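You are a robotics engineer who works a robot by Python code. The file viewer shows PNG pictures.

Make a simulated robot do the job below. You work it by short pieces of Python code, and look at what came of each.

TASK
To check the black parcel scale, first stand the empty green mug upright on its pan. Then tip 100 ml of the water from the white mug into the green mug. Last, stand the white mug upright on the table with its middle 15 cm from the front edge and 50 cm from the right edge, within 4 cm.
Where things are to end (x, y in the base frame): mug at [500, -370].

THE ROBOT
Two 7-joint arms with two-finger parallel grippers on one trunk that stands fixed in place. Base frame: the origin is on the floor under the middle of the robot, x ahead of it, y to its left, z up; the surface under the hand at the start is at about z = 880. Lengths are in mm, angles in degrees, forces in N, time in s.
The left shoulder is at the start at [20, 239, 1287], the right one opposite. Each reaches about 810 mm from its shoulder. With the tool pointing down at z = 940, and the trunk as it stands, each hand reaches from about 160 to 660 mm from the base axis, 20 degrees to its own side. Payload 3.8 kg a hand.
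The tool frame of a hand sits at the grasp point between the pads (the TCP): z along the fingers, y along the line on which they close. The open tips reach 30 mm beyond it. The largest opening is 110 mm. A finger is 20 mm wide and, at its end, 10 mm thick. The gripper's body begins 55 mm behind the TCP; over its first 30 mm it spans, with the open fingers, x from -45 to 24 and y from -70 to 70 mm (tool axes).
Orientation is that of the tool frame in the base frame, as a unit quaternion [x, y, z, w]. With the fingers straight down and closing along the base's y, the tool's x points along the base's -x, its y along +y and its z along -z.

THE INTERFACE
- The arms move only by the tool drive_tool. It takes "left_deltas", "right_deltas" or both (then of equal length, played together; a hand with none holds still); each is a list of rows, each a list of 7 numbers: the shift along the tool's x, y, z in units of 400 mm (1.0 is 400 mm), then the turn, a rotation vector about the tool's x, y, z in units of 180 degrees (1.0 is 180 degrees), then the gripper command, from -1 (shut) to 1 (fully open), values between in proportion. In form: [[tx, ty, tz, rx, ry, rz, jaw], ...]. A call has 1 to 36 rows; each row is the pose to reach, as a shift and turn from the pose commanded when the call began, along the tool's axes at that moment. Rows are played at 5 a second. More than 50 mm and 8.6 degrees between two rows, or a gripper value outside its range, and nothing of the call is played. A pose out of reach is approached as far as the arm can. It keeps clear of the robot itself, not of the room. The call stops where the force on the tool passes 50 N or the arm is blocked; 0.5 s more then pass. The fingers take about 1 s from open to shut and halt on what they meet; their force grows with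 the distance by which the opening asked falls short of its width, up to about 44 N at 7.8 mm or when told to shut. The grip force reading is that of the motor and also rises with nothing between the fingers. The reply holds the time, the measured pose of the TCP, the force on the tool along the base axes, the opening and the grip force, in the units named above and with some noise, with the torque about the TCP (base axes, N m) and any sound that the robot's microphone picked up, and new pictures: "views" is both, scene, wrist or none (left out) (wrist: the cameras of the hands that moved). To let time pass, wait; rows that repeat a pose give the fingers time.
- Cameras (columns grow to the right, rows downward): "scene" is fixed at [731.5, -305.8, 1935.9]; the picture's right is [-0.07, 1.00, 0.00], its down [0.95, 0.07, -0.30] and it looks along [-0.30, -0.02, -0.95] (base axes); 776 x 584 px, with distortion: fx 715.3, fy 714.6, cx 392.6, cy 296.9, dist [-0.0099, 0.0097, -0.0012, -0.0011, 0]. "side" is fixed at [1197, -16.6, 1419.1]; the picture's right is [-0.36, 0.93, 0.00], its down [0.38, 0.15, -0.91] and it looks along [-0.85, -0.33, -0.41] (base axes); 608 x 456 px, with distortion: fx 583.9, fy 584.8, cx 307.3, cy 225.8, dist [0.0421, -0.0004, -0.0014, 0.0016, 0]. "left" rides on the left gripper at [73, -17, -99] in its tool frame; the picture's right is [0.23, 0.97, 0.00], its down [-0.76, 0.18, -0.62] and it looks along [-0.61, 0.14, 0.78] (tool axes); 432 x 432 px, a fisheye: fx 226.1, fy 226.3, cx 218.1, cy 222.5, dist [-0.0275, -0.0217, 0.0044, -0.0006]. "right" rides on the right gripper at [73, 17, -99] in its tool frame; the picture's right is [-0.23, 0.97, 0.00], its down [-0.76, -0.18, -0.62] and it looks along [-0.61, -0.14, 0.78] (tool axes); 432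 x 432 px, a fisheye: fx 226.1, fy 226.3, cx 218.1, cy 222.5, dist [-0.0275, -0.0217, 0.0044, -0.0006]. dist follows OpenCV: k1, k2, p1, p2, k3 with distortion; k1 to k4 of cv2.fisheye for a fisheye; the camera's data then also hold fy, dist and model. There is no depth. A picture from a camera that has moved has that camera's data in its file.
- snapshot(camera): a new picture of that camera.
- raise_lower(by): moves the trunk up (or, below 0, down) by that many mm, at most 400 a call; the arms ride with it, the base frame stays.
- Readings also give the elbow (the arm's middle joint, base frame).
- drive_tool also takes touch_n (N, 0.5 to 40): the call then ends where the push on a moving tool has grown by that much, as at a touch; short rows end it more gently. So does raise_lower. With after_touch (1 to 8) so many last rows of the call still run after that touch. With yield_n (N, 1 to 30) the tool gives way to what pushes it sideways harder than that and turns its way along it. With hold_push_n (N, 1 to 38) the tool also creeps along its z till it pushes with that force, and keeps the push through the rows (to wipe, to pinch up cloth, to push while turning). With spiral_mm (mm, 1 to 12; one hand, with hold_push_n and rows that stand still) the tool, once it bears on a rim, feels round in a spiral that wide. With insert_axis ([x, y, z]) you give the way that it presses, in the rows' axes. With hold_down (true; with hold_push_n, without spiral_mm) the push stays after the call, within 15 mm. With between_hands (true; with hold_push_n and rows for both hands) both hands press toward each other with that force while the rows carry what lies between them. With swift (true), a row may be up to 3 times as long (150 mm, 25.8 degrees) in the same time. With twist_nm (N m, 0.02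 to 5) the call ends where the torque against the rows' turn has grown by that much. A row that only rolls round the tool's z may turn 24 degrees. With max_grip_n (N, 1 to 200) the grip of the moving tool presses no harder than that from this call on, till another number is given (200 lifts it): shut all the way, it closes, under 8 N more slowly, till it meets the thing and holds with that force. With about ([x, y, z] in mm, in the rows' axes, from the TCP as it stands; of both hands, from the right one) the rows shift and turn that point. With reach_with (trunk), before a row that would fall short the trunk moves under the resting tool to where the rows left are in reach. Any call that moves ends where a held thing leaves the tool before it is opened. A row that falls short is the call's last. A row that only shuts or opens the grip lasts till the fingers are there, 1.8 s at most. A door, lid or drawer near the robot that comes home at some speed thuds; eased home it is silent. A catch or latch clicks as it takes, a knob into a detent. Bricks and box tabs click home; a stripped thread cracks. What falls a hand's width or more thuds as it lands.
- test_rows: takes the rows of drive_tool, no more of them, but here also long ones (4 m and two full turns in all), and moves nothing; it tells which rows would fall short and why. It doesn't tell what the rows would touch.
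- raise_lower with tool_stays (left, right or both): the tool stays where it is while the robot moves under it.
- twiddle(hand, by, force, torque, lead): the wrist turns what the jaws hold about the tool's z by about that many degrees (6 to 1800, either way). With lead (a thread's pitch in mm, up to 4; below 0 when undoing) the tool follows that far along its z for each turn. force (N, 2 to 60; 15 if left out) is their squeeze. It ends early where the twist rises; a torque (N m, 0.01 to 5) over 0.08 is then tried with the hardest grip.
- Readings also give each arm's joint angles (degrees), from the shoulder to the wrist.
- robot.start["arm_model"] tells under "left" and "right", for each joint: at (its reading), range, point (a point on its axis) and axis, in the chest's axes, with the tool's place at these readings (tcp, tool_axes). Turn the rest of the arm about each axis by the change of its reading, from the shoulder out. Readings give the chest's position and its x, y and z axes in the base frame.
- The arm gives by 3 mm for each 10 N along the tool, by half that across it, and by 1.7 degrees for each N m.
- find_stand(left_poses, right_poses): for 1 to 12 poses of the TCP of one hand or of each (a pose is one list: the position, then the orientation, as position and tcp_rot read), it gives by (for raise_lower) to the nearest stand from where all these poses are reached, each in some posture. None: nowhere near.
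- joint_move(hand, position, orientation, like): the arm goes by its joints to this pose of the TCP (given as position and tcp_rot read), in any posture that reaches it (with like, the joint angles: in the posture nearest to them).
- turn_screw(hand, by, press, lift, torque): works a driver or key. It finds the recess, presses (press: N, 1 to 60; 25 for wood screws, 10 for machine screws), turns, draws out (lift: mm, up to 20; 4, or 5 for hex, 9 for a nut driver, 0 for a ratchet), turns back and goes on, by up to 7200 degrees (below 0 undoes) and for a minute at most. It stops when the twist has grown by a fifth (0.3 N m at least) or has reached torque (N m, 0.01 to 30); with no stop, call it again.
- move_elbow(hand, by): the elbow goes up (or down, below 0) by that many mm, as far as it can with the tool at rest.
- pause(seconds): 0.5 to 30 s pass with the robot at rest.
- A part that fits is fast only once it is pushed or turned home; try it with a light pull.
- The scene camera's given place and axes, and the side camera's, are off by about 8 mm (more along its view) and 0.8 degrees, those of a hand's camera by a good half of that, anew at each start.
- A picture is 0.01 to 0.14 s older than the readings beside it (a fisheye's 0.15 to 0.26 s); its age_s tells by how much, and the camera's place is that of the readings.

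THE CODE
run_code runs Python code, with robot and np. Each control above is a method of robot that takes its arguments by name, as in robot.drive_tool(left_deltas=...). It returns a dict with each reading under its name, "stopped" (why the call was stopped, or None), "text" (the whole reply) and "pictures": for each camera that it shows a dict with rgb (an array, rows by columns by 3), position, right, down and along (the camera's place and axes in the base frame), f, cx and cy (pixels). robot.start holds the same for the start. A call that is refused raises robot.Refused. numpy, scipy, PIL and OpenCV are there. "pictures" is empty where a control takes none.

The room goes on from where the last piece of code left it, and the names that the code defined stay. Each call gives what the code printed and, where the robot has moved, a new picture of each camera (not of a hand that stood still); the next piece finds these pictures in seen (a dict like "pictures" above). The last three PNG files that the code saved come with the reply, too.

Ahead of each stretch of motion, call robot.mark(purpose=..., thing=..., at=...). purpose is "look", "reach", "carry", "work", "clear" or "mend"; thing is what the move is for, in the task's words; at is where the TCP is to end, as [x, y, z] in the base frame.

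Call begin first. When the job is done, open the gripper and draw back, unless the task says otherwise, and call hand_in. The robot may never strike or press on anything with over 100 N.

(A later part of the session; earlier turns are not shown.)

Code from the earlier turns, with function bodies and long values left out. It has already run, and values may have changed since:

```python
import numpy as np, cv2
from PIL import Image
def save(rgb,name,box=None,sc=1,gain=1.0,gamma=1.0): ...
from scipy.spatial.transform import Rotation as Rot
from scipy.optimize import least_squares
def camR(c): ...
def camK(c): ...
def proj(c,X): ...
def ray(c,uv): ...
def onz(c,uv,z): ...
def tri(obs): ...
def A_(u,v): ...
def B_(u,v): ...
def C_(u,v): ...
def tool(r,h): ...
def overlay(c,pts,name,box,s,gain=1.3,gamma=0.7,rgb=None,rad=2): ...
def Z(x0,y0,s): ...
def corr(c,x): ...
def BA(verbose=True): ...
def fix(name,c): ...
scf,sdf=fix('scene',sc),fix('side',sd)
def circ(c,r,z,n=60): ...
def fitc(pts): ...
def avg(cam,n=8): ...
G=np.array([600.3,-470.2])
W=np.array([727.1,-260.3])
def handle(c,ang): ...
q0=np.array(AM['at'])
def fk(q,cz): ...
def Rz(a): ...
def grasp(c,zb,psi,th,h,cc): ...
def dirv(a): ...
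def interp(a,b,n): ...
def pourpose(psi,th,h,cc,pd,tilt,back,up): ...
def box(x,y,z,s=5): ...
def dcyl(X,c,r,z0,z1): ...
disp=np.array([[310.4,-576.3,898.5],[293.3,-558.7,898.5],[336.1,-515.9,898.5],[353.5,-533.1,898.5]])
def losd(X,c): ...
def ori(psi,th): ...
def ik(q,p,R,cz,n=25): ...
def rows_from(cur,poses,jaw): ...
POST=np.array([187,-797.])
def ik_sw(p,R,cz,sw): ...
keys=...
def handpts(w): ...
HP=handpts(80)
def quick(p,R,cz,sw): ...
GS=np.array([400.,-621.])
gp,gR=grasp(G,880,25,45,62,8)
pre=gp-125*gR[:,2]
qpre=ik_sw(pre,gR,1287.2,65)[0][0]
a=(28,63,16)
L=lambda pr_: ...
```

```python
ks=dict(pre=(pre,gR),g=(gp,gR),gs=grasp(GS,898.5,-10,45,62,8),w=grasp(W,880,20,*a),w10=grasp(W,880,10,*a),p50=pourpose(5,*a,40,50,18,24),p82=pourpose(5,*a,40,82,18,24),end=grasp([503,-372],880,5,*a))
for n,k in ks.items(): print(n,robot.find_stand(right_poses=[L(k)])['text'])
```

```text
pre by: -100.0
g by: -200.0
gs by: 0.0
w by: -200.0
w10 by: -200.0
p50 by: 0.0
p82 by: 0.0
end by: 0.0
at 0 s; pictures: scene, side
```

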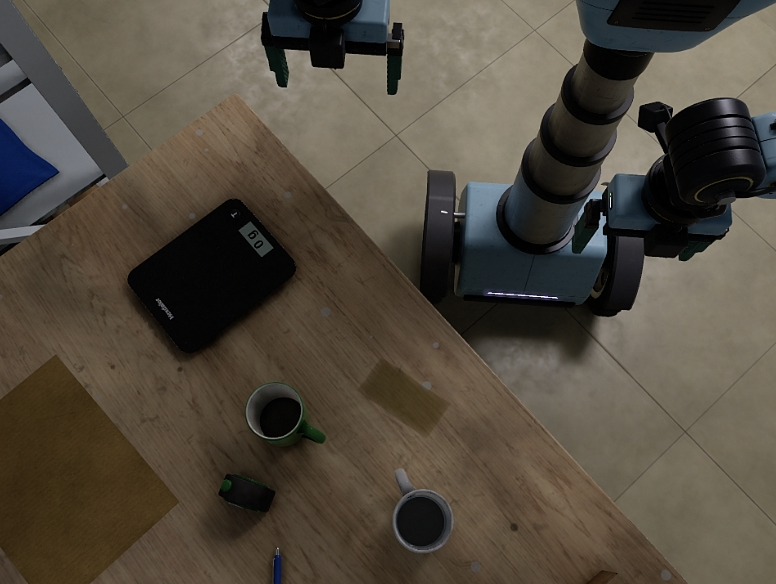

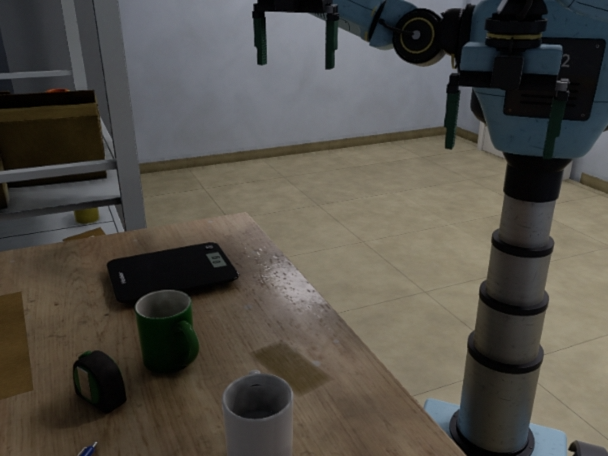

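```python
robot.mark(purpose='reach',thing='green mug',at=[float(x) for x in gp])
r=robot.joint_move(hand='right',position=[float(x) for x in pre],orientation=[float(x) for x in Rot.from_matrix(gR).as_quat()],like=[float(x) for x in qpre])
print(r['text'])
```

```text
t: 2.8
left_position: [417.3, -55.8, 1223.9]
left_tcp_rot: [-0.001, 1.0, 0.0, 0.0]
left_contact_force: [0.1, 0.6, 0.2]
left_torque: [-0.02, 0.01, 0.0]
left_grip_width: 109.9
left_grip_force: 0.0
left_joint angles: [96.9, 1.9, -75.8, 80.6, 94.7, -105.3, 80.2]
left_elbow: [338.5, 219.8, 1332.7]
right_position: [515.6, -509.8, 1036.5]
right_tcp_rot: [0.902, 0.2, 0.373, -0.083]
right_contact_force: [-0.3, 0.4, -0.3]
right_torque: [0.02, -0.02, 0.04]
right_grip_width: 110.0
right_grip_force: 0.1
right_joint angles: [19.8, 63.4, -11.6, 80.9, -92.9, 56.3, -34.2]
right_elbow: [97.9, -525.2, 1155.0]
trunk travel left (down, up): [-384.0, 186.0]
chest position: [-0.1, 0.1, 1286.9]
chest axes: [[1.0, 0.0, 0.0001], [0.0, 1.0, -0.0001], [-0.0001, 0.0001, 1.0]]
at 3 s; pictures: scene, right, side
```

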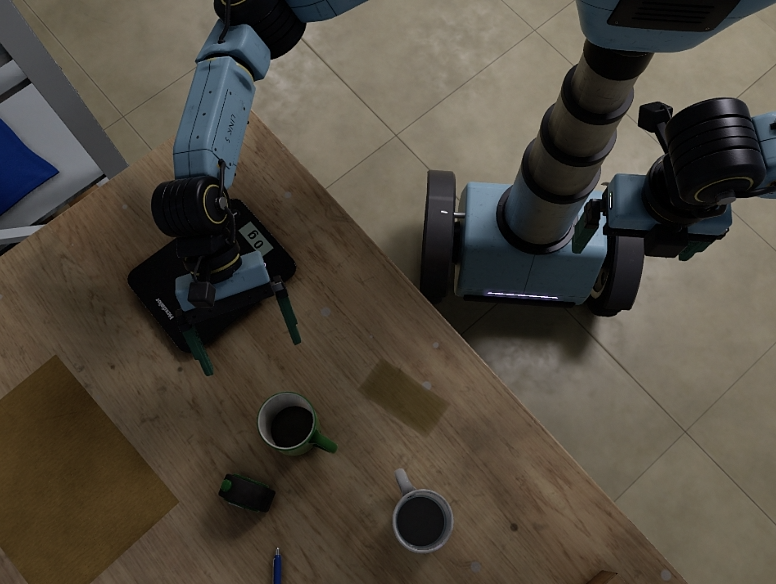

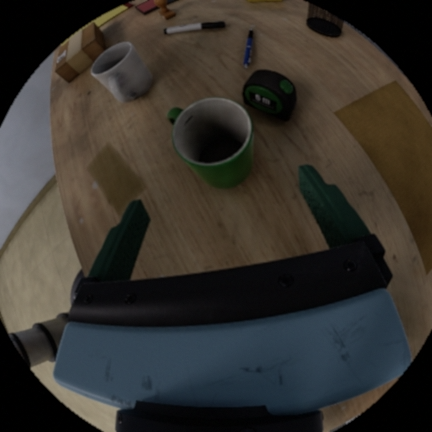

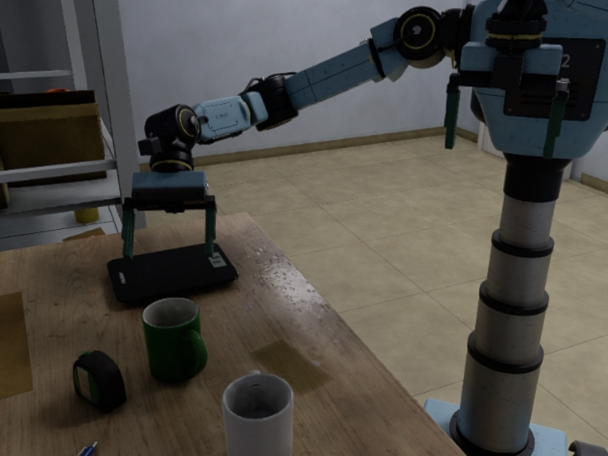

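```python
cur=(pre,gR)
sc1,sd1,r1=avg('scene',3),avg('side',3),avg('right',3)
def fitrim(c,c0,z,r0=39.8):
    im=cv2.GaussianBlur(np.asarray(c['rgb'],np.float32),(0,0),0.6)
    from scipy.ndimage import map_coordinates as mc
    def sm(X):
        uv=proj(c,X);return np.stack([mc(im[...,k],[uv[:,1],uv[:,0]],order=1) for k in range(3)],1)
    best=max(((np.sqrt(np.linalg.norm(sm(circ(c0+[dx,dy],r0-1.5,z))-sm(circ(c0+[dx,dy],r0+1.5,z)),axis=1)).mean(),dx,dy) for dx in np.arange(-4,4.1,.5) for dy in np.arange(-4,4.1,.5)))
    return c0+best[1:]
g0=onz(sc1,(286.5,421),974.5)[0,:2];print(g0)
G=fitrim(sc1,g0,974.5);print(G,fitrim(sc1,W,974.5))
p,R=tool(r,'right')
tips=[p+R@[x,s*y,30] for s in(-1,1) for x in(-10,10) for y in(55,65)]
pts=np.vstack([circ(G,40,974.5),circ(W,40,974.5),handle(G,67),handle(W,208),tips])
overlay(sc1,pts,'a.png',(180,320,480,584),4);overlay(sd1,pts,'b.png',(60,220,360,456),4);overlay(r1,pts,'c.png',(70,20,340,240),4);
```

```text
[ 612.89 -451.93]
[ 616.39 -447.93] [ 726.6 -260.3]
at 3 s; pictures: a.png, b.png, c.png
```

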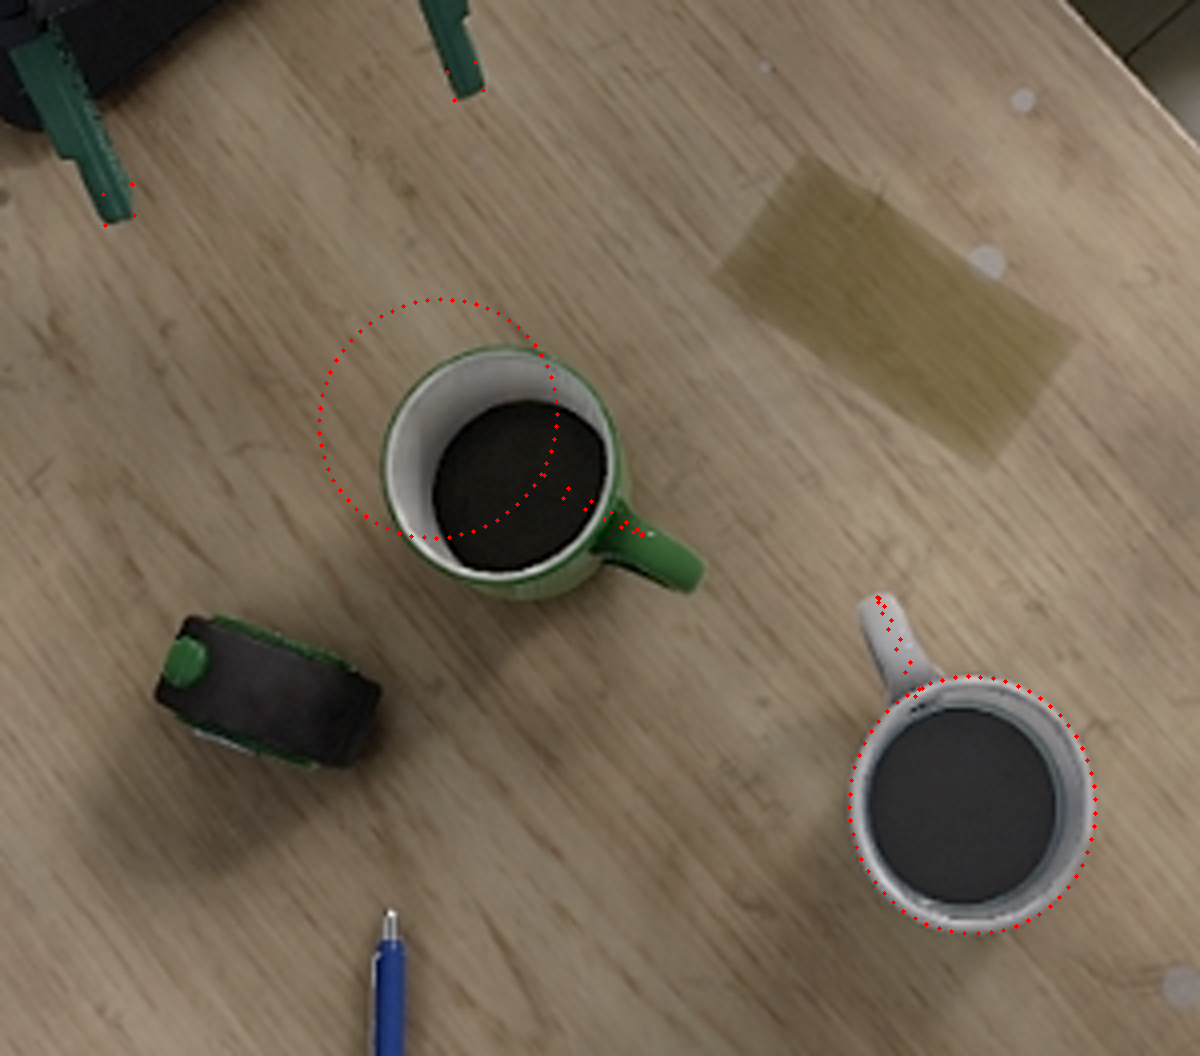

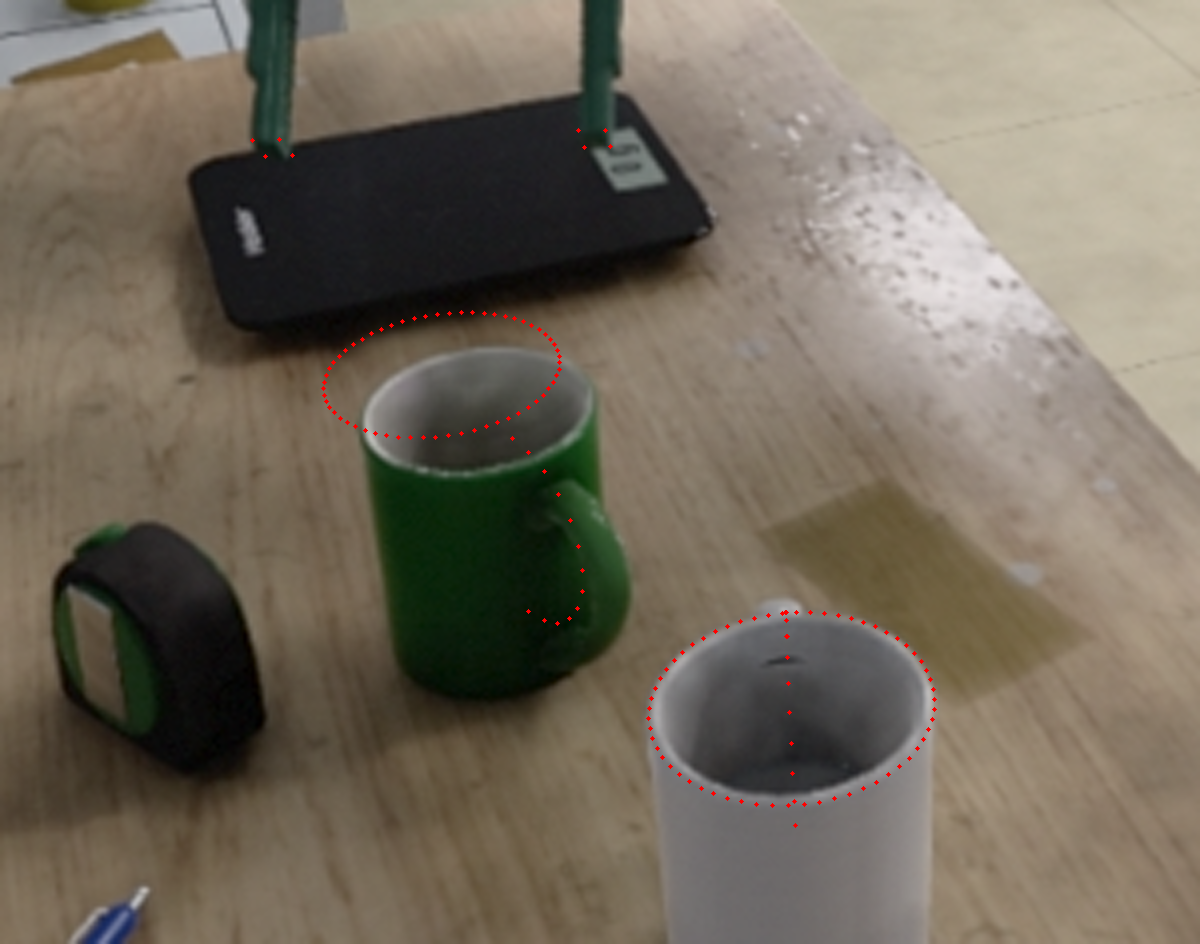

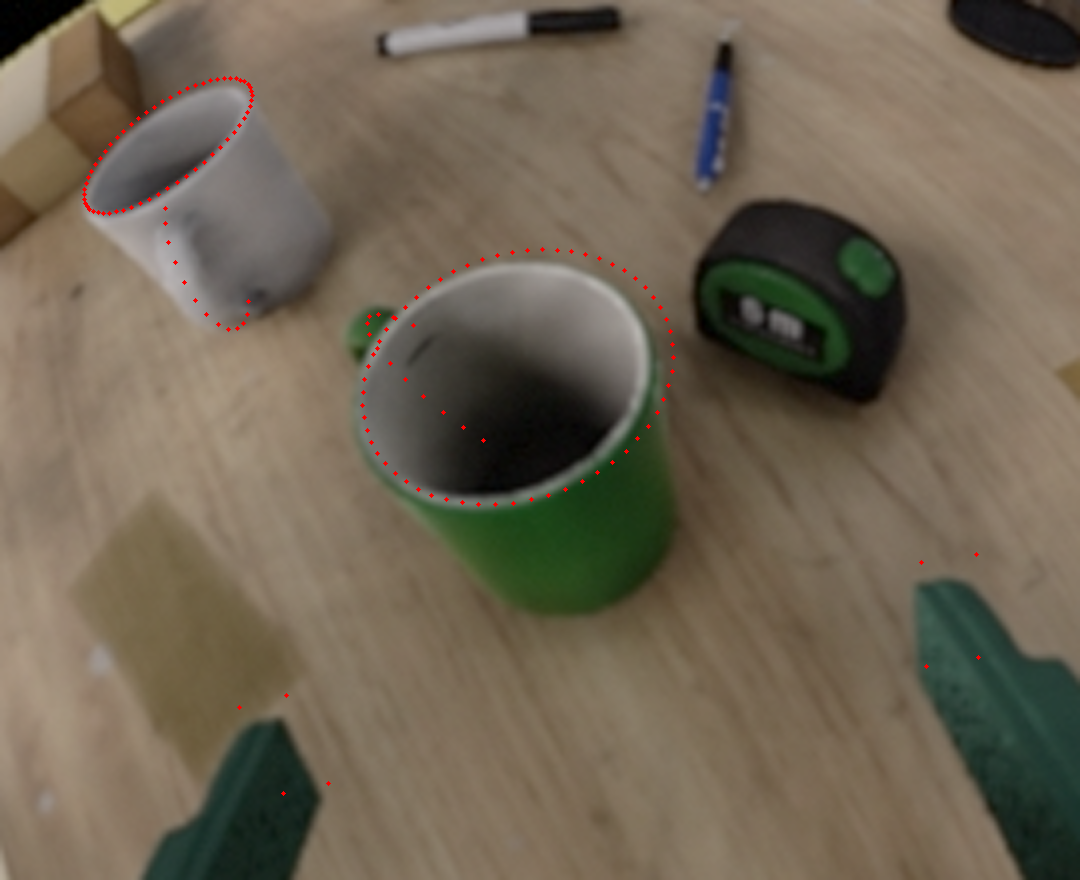

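```python
import time
def findrim(c,c0,z,span=50):
    im=cv2.GaussianBlur(np.asarray(c['rgb'],np.float32),(0,0),0.6)
    from scipy.ndimage import map_coordinates as mc
    def score(cs,d):
        o=[]
        for rr in(39.8-d,39.8+d):
            X=(circ([0,0],rr,z,40)[None]+np.c_[cs,np.zeros(len(cs))][:,None]).reshape(-1,3);uv=proj(c,X)
            o.append(np.stack([mc(im[...,k],[uv[:,1],uv[:,0]],order=1) for k in range(3)],1))
        return np.sqrt(np.linalg.norm(o[0]-o[1],axis=1)).reshape(len(cs),-1).mean(1)
    for sp,st,d in((span,2,2.5),(3,.5,2)):
        g=np.arange(-sp,sp+.01,st);cs=np.array(np.meshgrid(g,g)).reshape(2,-1).T+c0;c0=cs[score(cs,d).argmax()]
    return c0
cs=[]
for i in range(4):
    cs.append(avg('scene',1));time.sleep(0.5)
for c in cs: print(findrim(c,np.array([630,-430.]),974.5))
G=findrim(cs[-1],np.array([630,-430.]),974.5)
sd1,r1=avg('side',2),avg('right',2)
pts=np.vstack([circ(G,40,974.5),circ(W,40,974.5),handle(G,67),handle(W,208)])
overlay(cs[-1],pts,'a.png',(180,320,480,584),3);overlay(r1,pts,'c.png',(70,20,340,240),4);
```

```text
[ 629.  -424.5]
[ 629.  -424.5]
[ 629.  -424.5]
[ 629.  -424.5]
at 3 s; pictures: a.png, c.png
```

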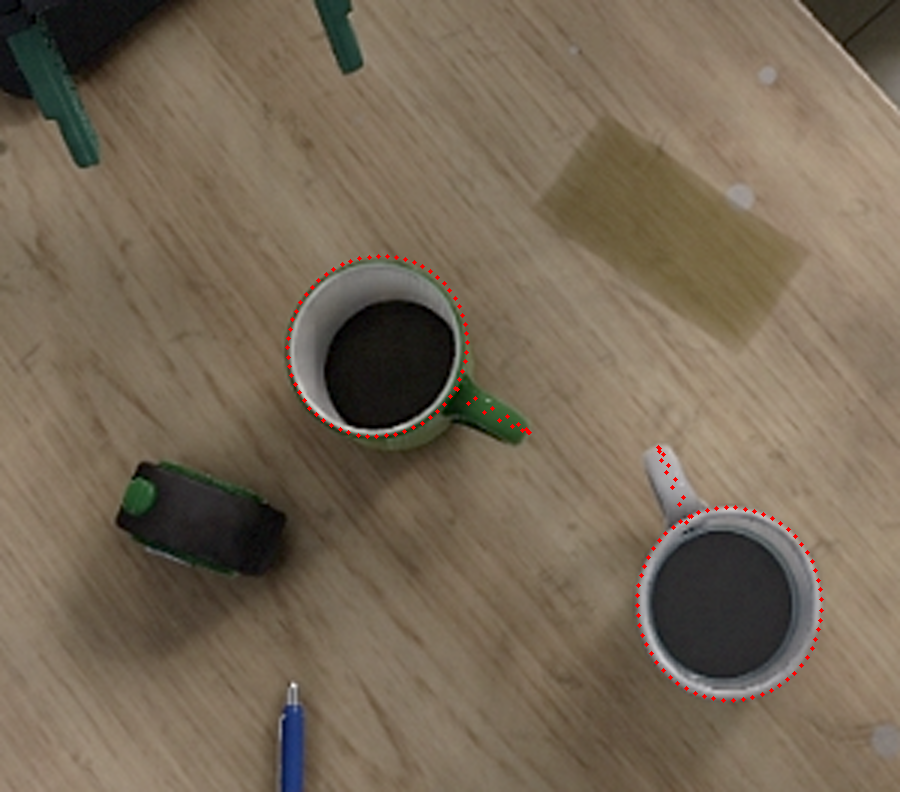

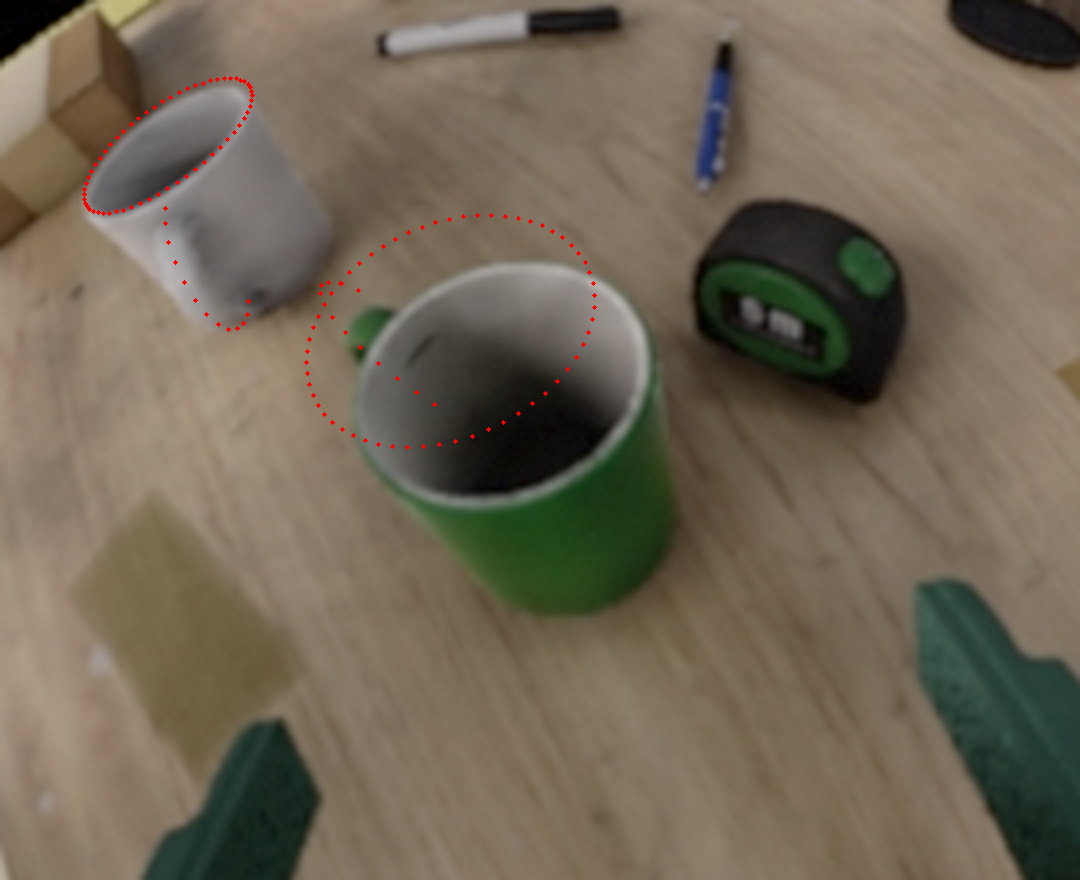

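```python
r=robot.pause(seconds=0.5);print(r['t'],r['right_contact_force'],r['right_torque'],r['stopped'])
sc1,sd1,r1=avg('scene',2),avg('side',2),avg('right',2)
G=findrim(sc1,G,974.5);print(G,findrim(sd1,G,974.5,10),findrim(r1,G,974.5,10))
pts=np.vstack([circ(G,40,974.5),circ(W,40,974.5),handle(G,65),handle(W,208)])
overlay(sc1,pts,'a.png',(180,320,480,584),3);overlay(r1,pts,'c.png',(70,20,340,240),4);
```

```text
3.5 [0.4, -0.5, 0.4] [0.02, 0.06, -0.01] None
[ 640.5 -407. ] [ 641.  -407.5] [ 636.  -407.5]
at 3 s; pictures: scene, side, a.png, c.png
```

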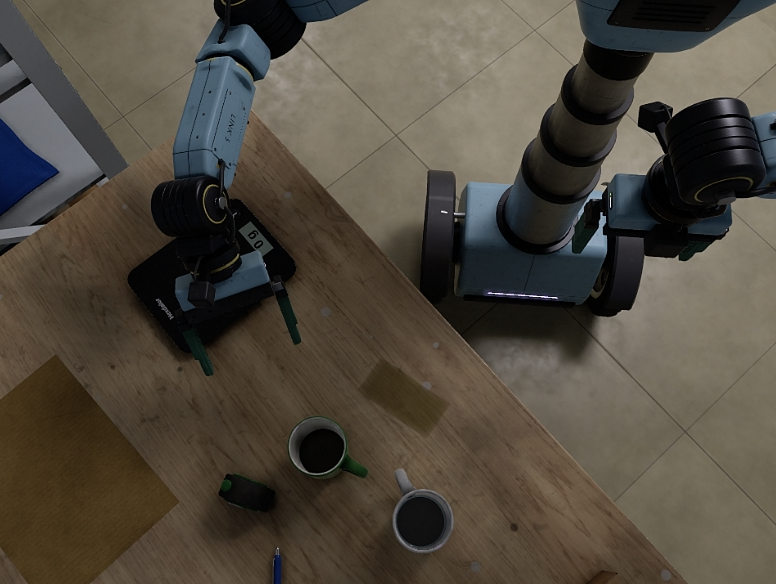

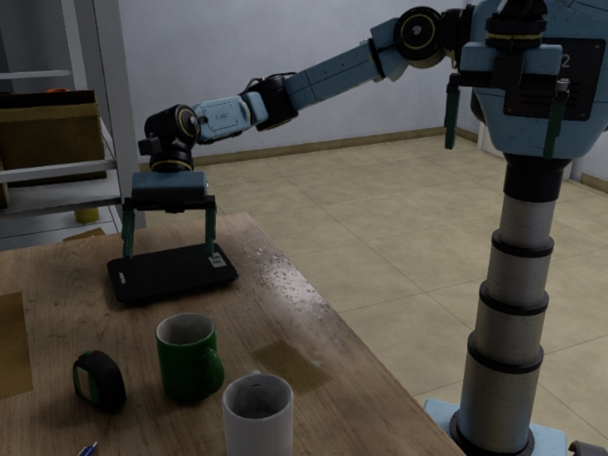

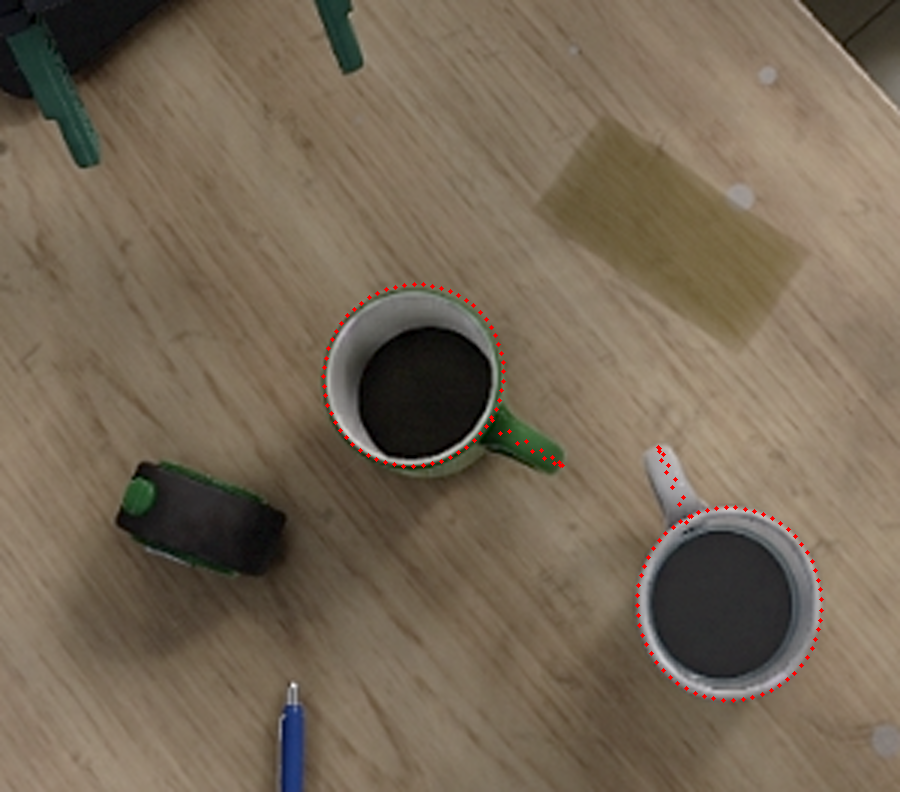

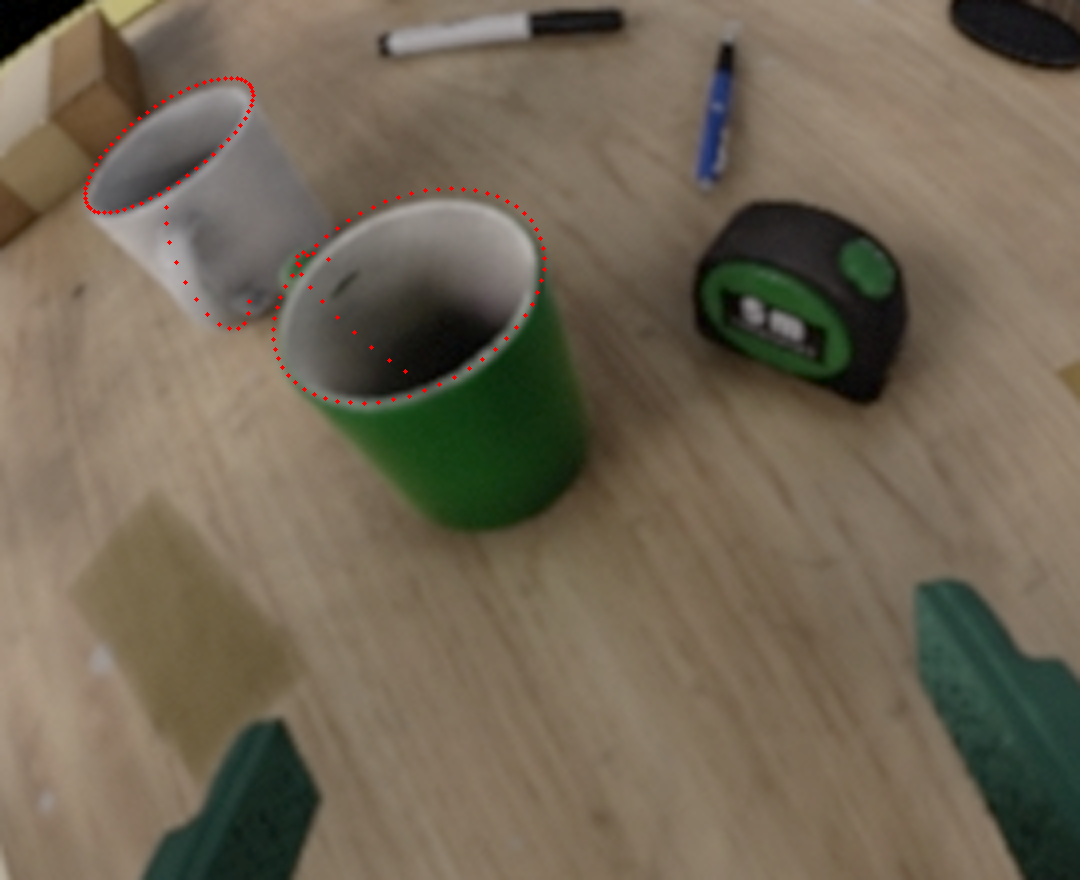

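```python
r=robot.pause(seconds=0.5)
sc1=avg('scene',1);G=findrim(sc1,G,974.5,30);print(G,findrim(avg('right',1),G,974.5,10))
from scipy.special import comb
def bez(ctrl,s):
    n=len(ctrl)-1;s=np.atleast_1d(s)[:,None];return sum(comb(n,i)*(1-s)**(n-i)*s**i*np.array(c,float) for i,c in enumerate(ctrl))
def sm(t): t=np.clip(t,0,1);return t*t*(3-2*t)
def path(a_,b,ctrl=(),n=10,rot=(0,1),ease=sm):
    u=np.linspace(0,1,400);X=bez([a_[0],*ctrl,b[0]],u);l=np.r_[0,np.cumsum(np.linalg.norm(np.diff(X,axis=0),axis=1))]+u*1e-6
    s=ease(np.linspace(0,1,n+1)[1:]);Pp=bez([a_[0],*ctrl,b[0]],np.interp(s*l[-1],l,u))
    rv=Rot.from_matrix(b[1]@a_[1].T).as_rotvec()
    return [(p,Rot.from_rotvec(rv*(k if rot==(0,1) else sm((k-rot[0])/(rot[1]-rot[0])))).as_matrix()@a_[1]) for p,k in zip(Pp,s)]
def steps(poses,c=None):
    ps=[c or cur]+list(poses)
    return max(np.linalg.norm(x[0]-y[0]) for x,y in zip(ps,ps[1:])),max(np.degrees(Rot.from_matrix(x[1].T@y[1]).magnitude()) for x,y in zip(ps,ps[1:]))
def show(r):
    print(r['t'],r['stopped'],{k[6:]:r[k] for k in r if k.startswith('right_')},r['chest position']);print([l for l in r['text'].split('\n') if not l.startswith(('left_','right_','t:','chest','trunk'))])
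def go(poses,jaw,**kw):
    global cur,r
    r=robot.drive_tool(right_deltas=rows_from(cur,poses,jaw),**kw)
    cur=poses[-1] if not r['stopped'] else tool(r,'right')
    show(r);p,R=tool(r,'right');print('err',p-poses[-1][0],np.degrees(Rot.from_matrix(R@poses[-1][1].T).as_rotvec()));return r
gp,gR=grasp(G+[-1,0],880,25,45,62,8)
ap=path(cur,(gp,gR),[gp-120*gR[:,2],gp-70*gR[:,2]],9)
H110=np.vstack(list(handpts(110).values()))
print(steps(ap),[round(dcyl(H110@R.T+p,G,40,880,975)) for p,R in ap])
gs=grasp(GS,898.5,-5,45,62,8);wg=grasp(W,880,20,*a)
full=ap[2::3]+[(gp+[0,0,60],gR),(gs[0]+[0,0,40],gs[1]),gs,(gs[0]-90*gs[1][:,2],gs[1]),(wg[0]-130*wg[1][:,2],wg[1]),wg,(wg[0]+[-30,-20,80],wg[1]),pourpose(5,*a,40,0,60,30)]+[pourpose(5,*a,40,t,18,24) for t in(30,50,70,85)]
print(robot.test_rows(right_deltas=rows_from(cur,full,1))['text'])
```

```text
[ 640.5 -407. ] [ 636.  -407.5]
(np.float64(31.0579734943768), np.float64(0.0)) [97, 85, 67, 46, 26, 16, 15, 15, 12]
every row is in reach
at 4 s; pictures: scene, side
```

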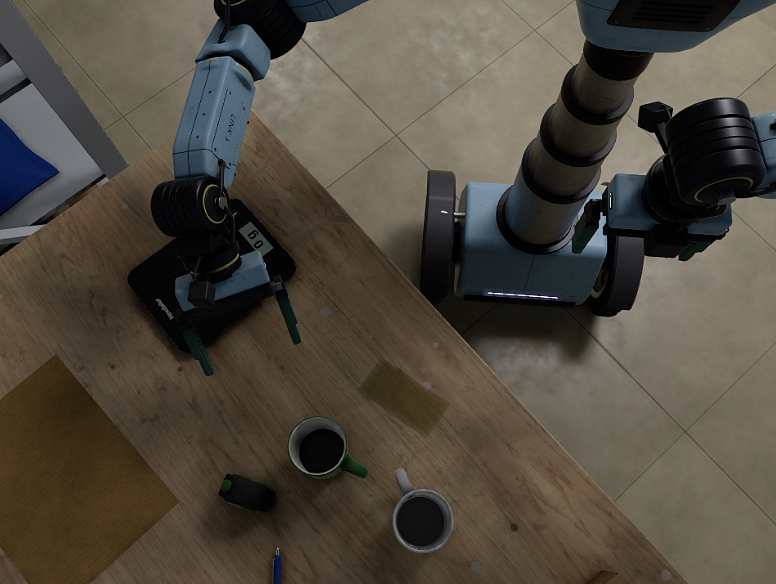

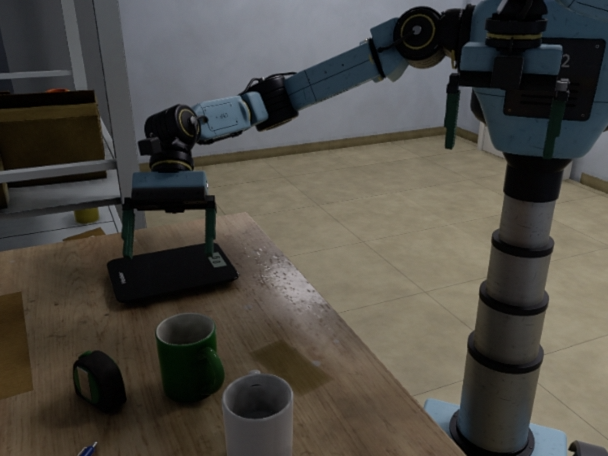

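```python
robot.mark(purpose='reach',thing='green mug',at=[float(x) for x in gp])
go(ap,1)
sc1,sd1,r1=avg('scene',1),avg('side',1),avg('right',1)
print(findrim(sc1,G,974.5,10),findrim(sd1,G,974.5,10),findrim(r1,G,974.5,10))
pts=np.vstack([circ(G,40,974.5)])
overlay(sc1,pts,'a.png',(200,330,420,530),4);overlay(r1,pts,'c.png',(0,0,432,432),2);
```

```text
6.2 None {'position': [634.9, -410.9, 948.9], 'tcp_rot': [0.902, 0.2, 0.373, -0.082], 'contact_force': [0.0, 0.3, 0.8], 'torque': [0.0, 0.0, -0.01], 'grip_width': 110.0, 'grip_force': 0.0, 'joint angles': [42.7, 37.8, -27.5, 54.0, -108.4, 50.5, -38.7], 'elbow': [218.3, -425.2, 1111.1]} [0.0, 0.0, 1286.9]
["right joints allow a turn about the tool's z of: [220.0, -130.0]"]
err [ 0.53 -1.51  1.24] [-0.1   0.04 -0.03]
[ 640.5 -407.5] [ 641.5 -407. ] [ 637. -407.]
at 6 s; pictures: scene, right, side, a.png, c.png
```

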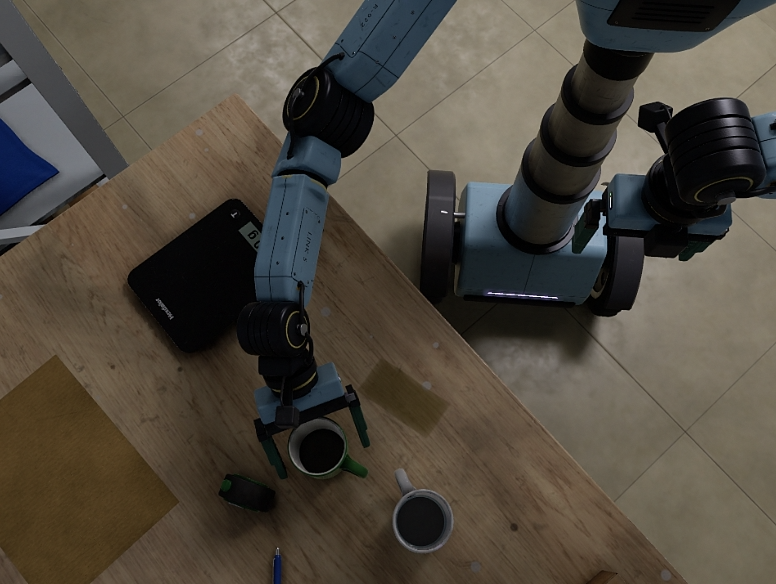

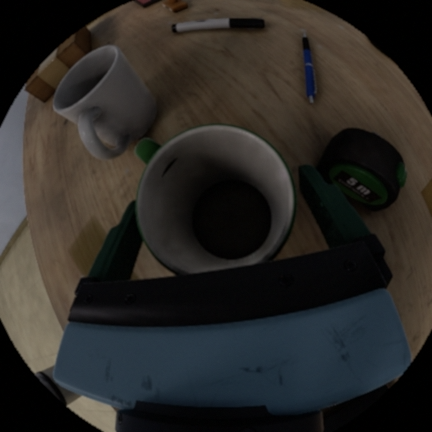

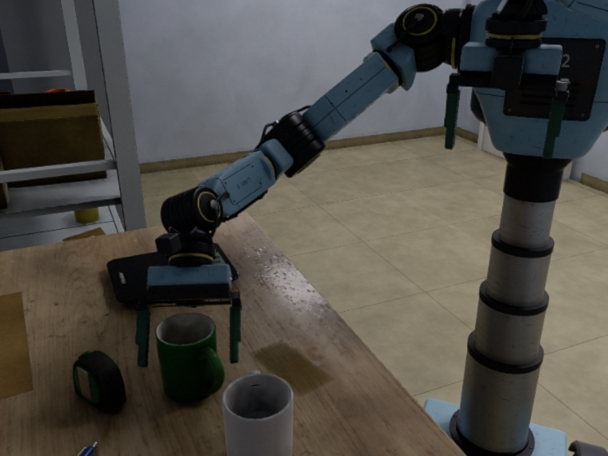

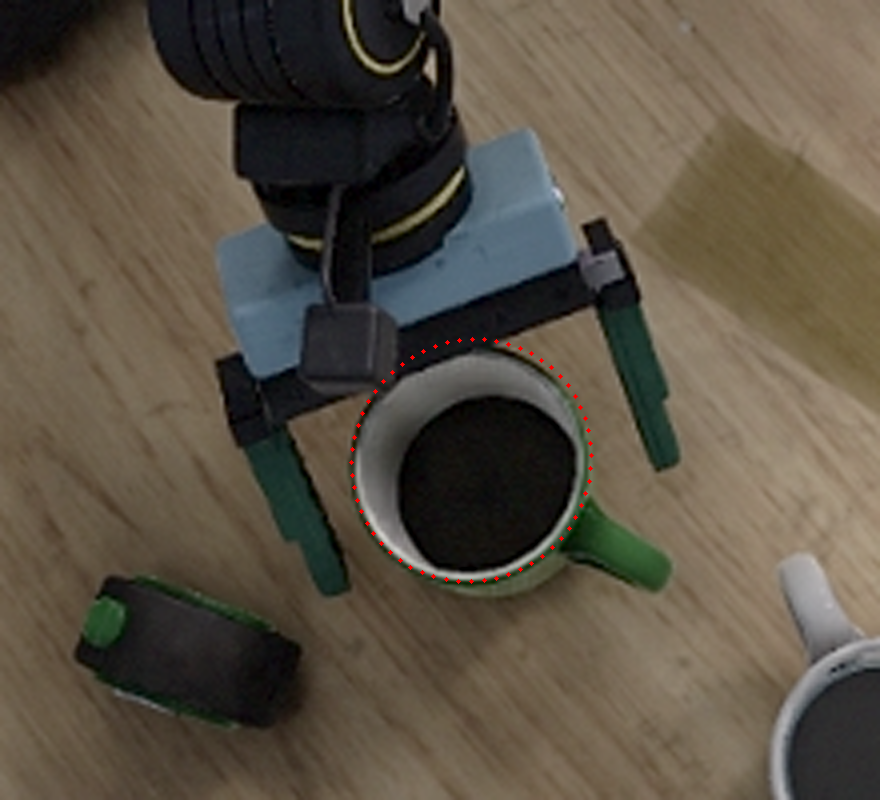

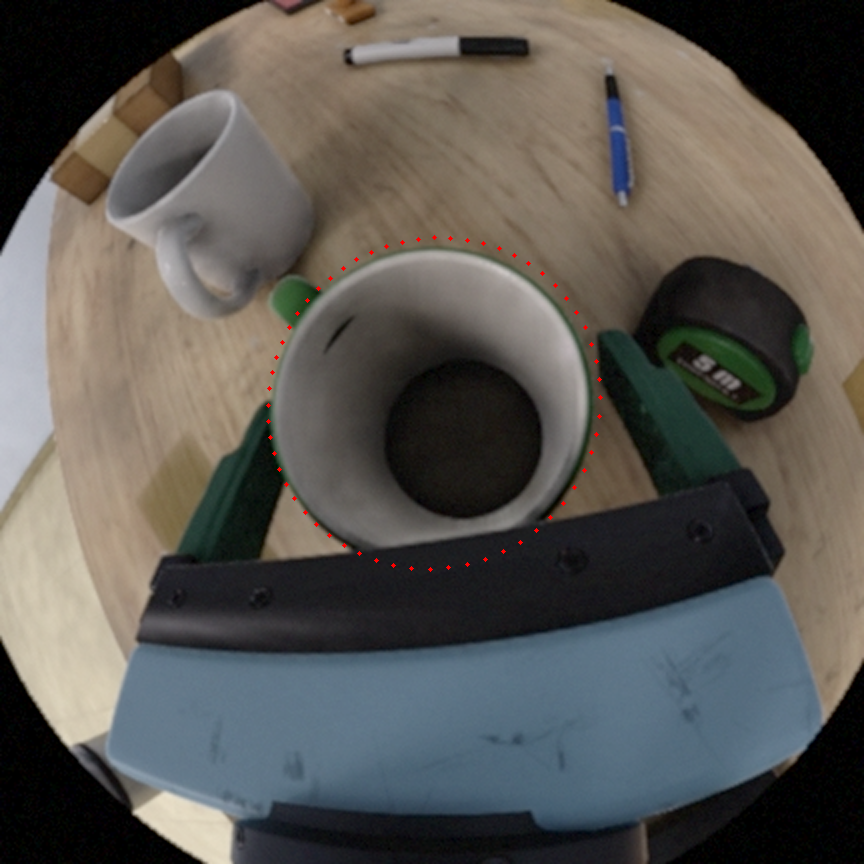

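```python
r1_green=r1;tool_green=tool(r,'right')
go([cur],-1,max_grip_n=35)
if 72<r['right_grip_width']<84 and not r['stopped']:
    gtool=tool(r,'right')
    gs=grasp(GS,898.5,-5,45,62,8)
    robot.mark(purpose='carry',thing='green mug',at=[float(x) for x in gs[0]])
    ca=path(cur,(gs[0]+[0,0,7],gs[1]),[cur[0]+[0,0,90],(cur[0]+gs[0])/2+[0,0,60],gs[0]+[0,0,80]],16,rot=(0.1,0.9))
    print(steps(ca),[round(p[2]-gp[2]) for p,R in ca])
    go(ca,-1)
```

```text
7.5 None {'position': [635.2, -411.1, 949.6], 'tcp_rot': [0.902, 0.2, 0.373, -0.082], 'contact_force': [0.3, 0.2, -0.1], 'mean force': [0.21, -0.1, -0.19], 'torque': [-0.04, -0.01, -0.02], 'grip_width': 79.0, 'grip_force': 35.2, 'joint angles': [42.7, 37.8, -27.5, 53.8, -108.3, 50.5, -38.8], 'elbow': [218.3, -425.2, 1111.1]} [0.0, 0.0, 1286.9]
["right joints allow a turn about the tool's z of: [220.0, -130.0]"]
err [ 0.83 -1.71  1.94] [-0.1   0.04 -0.03]
(np.float64(35.03185794980498), np.float64(5.150913053330442)) [4, 16, 32, 48, 59, 67, 72, 74, 75, 74, 71, 65, 55, 41, 30, 26]
11.1 None {'position': [393.3, -622.5, 974.5], 'tcp_rot': [0.923, -0.041, 0.383, 0.015], 'contact_force': [-0.1, 0.0, -2.6], 'torque': [-0.01, 0.06, -0.01], 'grip_width': 78.4, 'grip_force': 34.2, 'joint angles': [-33.4, 66.0, 24.4, 91.1, -105.5, 34.8, -6.5], 'elbow': [-23.1, -540.4, 1172.8]} [0.1, -0.3, 1287.1]
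["right joints allow a turn about the tool's z of: [230.0, -170.0]"]
err [-1.06 -1.99  1.34] [ 0.21 -0.08  0.  ]
at 11 s; pictures: scene, right, side
```

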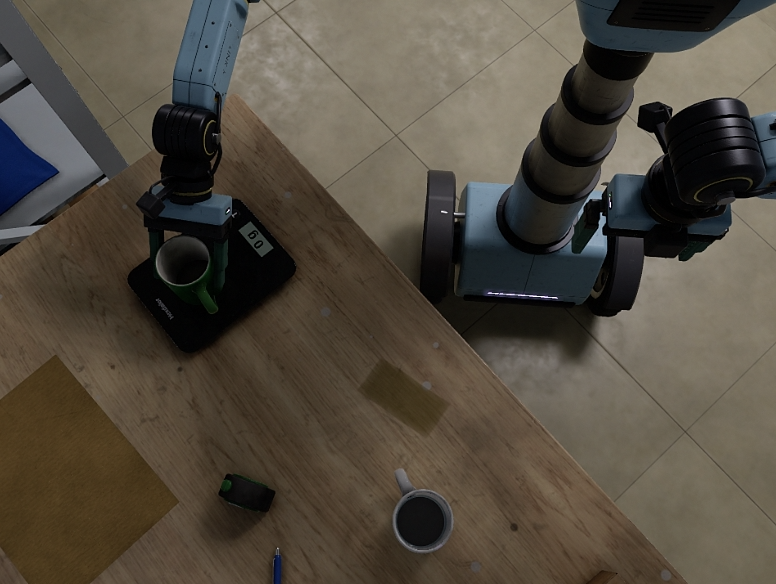

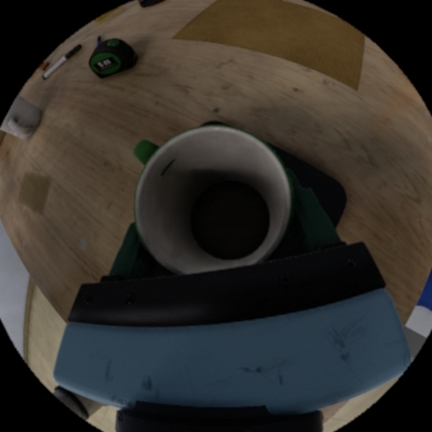

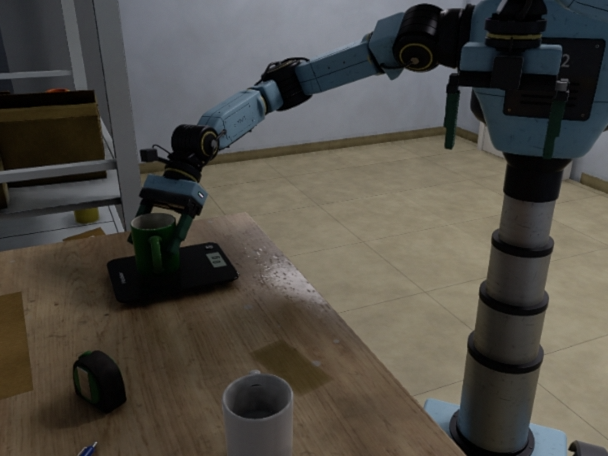

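```python
dn=[(cur[0]-[0,0,d],cur[1]) for d in(2,3.5,5,6.2,7.4,8.6,9.8,11,12)]
go(dn,-1,touch_n=2.5)
def dispimg(c,s=8):
    o=disp.mean(0);ex=(disp[0]+disp[1]-disp[2]-disp[3]);ex/=np.linalg.norm(ex);ey=np.cross(ex,[0,0,1.])
    u,v=np.meshgrid(np.arange(-45,45,1/s),np.arange(-22,22,1/s));uv=proj(c,o+u.reshape(-1,1)*ex+v.reshape(-1,1)*ey).astype(np.float32)
    im=cv2.remap(np.asarray(c['rgb'],np.float32),uv[:,0].reshape(u.shape),uv[:,1].reshape(u.shape),cv2.INTER_CUBIC)
    return (255*np.clip(im/np.percentile(im,99),0,1)**.8).astype(np.uint8)
Image.fromarray(dispimg(avg('scene',2))).save('d.png')
```

```text
13.0 stopped in row 7 (right hand): the force on the tool changed by as much as was asked; the commanded pose now lies on the row's line, as far along as the tool got {'position': [394.2, -619.6, 966.5], 'tcp_rot': [0.923, -0.04, 0.383, 0.015], 'contact_force': [-0.1, -0.3, -2.2], 'torque': [-0.03, 0.02, -0.01], 'grip_width': 78.4, 'grip_force': 34.4, 'joint angles': [-32.3, 65.9, 22.4, 90.4, -105.7, 33.8, -6.7], 'elbow': [-22.9, -537.7, 1171.9]} [0.0, -0.1, 1287.1]
["right joints allow a turn about the tool's z of: [230.0, -170.0]", "stopped in row 7 (right hand): the force on the tool changed by as much as was asked; the commanded pose now lies on the row's line, as far along as the tool got"]
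err [-0.16  0.91  5.34] [ 0.16 -0.08  0.11]
at 13 s; pictures: scene, right, side, d.png
```

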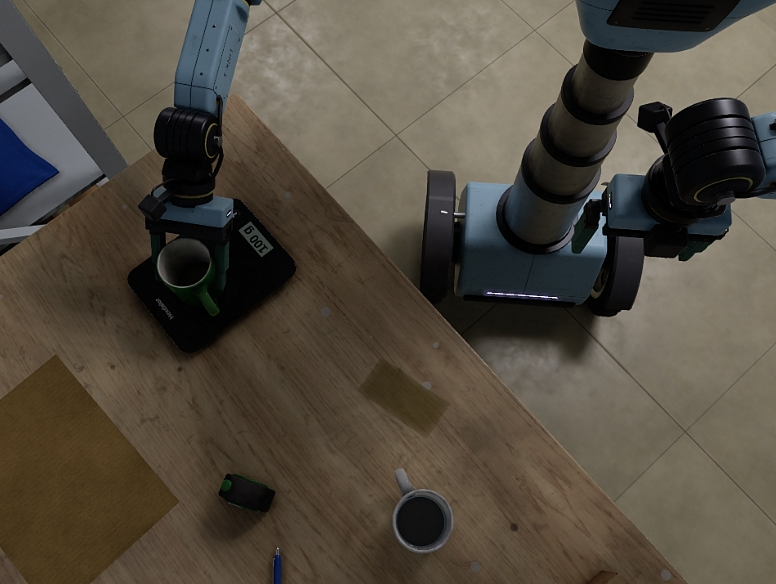

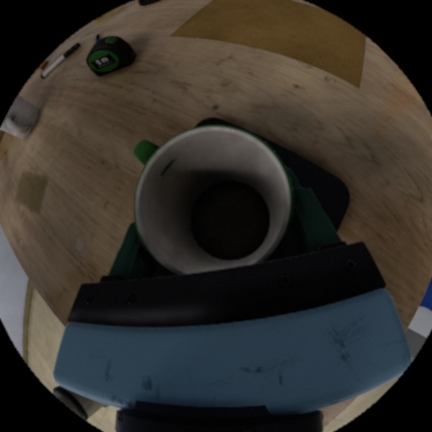

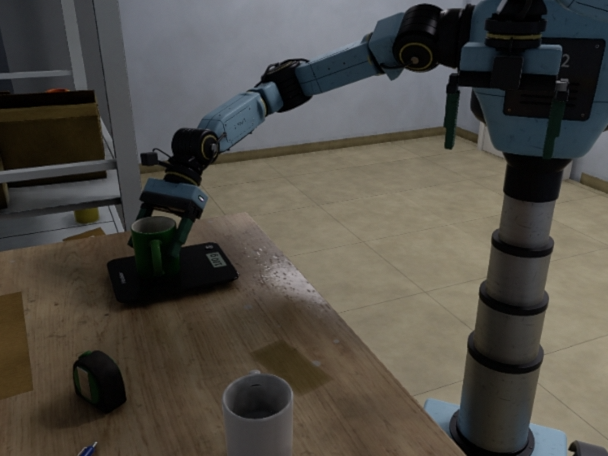

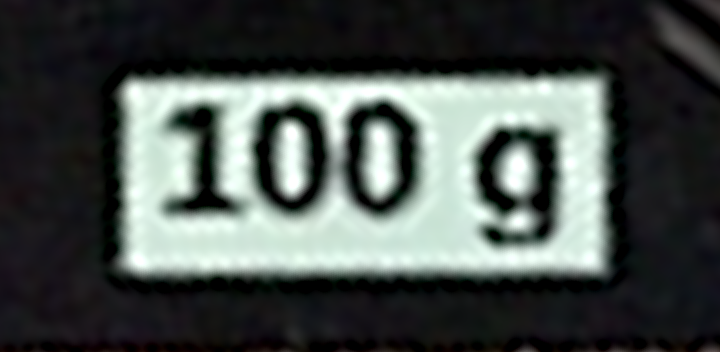

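```python
ZP=897.0
wg=grasp(W,880,20,*a);wpre=(wg[0]-110*wg[1][:,2]+[0,0,5],wg[1])
z=cur[1][:,2]
tr=path(cur,wpre,[cur[0]-150*z,cur[0]-110*z+[0,30,90],wpre[0]-110*wg[1][:,2]+[0,0,20]],20,rot=(0.2,0.95))
print(steps(tr),[round(dcyl(H110@R.T+p,GS,40,897,992)) for p,R in tr]);print(np.array([p for p,R in tr]).round(0).T)
ok=min(dcyl(H110@R.T+p,GS,40,897,992) for p,R in tr)>8 and steps(tr)[0]<50
t=robot.test_rows(right_deltas=rows_from(cur,tr,1))['text'];print(t)
if ok and 'every row' in t:
    robot.mark(purpose='clear',thing='green mug',at=[float(x) for x in cur[0]])
    go([cur],1)
    robot.mark(purpose='reach',thing='white mug',at=[float(x) for x in wg[0]])
    go(tr,1)
    Image.fromarray(dispimg(avg('scene',2))).save('d.png')
```

```text
(np.float64(40.82288234949597), np.float64(4.426730114976898)) [14, 14, 13, 13, 25, 41, 56, 64, 70, 91, 118, 140, 157, 169, 182, 196, 205, 206, 207, 207]
[[ 391.  384.  372.  358.  345.  341.  353.  375.  400.  427.  455.  482.  509.  535.  559.  580.  597.  611.  620.  623.]
 [-619. -619. -617. -613. -605. -587. -558. -528. -496. -466. -436. -408. -382. -359. -339. -323. -311. -303. -300. -298.]
 [ 969.  977.  991. 1009. 1033. 1059. 1077. 1085. 1087. 1085. 1080. 1073. 1065. 1055. 1045. 1035. 1024. 1016. 1009. 1007.]]
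every row is in reach
13.8 None {'position': [394.3, -619.7, 966.7], 'tcp_rot': [0.923, -0.041, 0.383, 0.016], 'contact_force': [-0.1, -0.1, 1.0], 'mean force': [0.03, 0.03, -0.4], 'torque': [-0.02, 0.0, 0.01], 'grip_width': 109.5, 'grip_force': 0.0, 'joint angles': [-32.2, 66.0, 22.4, 90.4, -105.7, 33.9, -6.6], 'elbow': [-21.8, -537.4, 1170.6]} [0.0, 0.0, 1287.1]
["right joints allow a turn about the tool's z of: [230.0, -170.0]"]
err [ 0.1 -0.1  0.2] [-0.06  0.   -0.15]
18.6 None {'position': [624.2, -298.9, 1005.1], 'tcp_rot': [0.845, 0.147, 0.507, -0.088], 'contact_force': [0.0, 0.4, 0.0], 'torque': [0.02, 0.0, 0.01], 'grip_width': 109.5, 'grip_force': 0.1, 'joint angles': [30.4, 37.6, -26.9, 84.2, -131.4, 36.4, -4.3], 'elbow': [176.0, -426.8, 1074.9]} [0.1, 0.0, 1287.6]
["right joints allow a turn about the tool's z of: [240.0, -240.0]"]
err [ 1.64 -0.55 -2.05] [-0.04  0.06 -0.27]
at 19 s; pictures: scene, right, side, d.png
```

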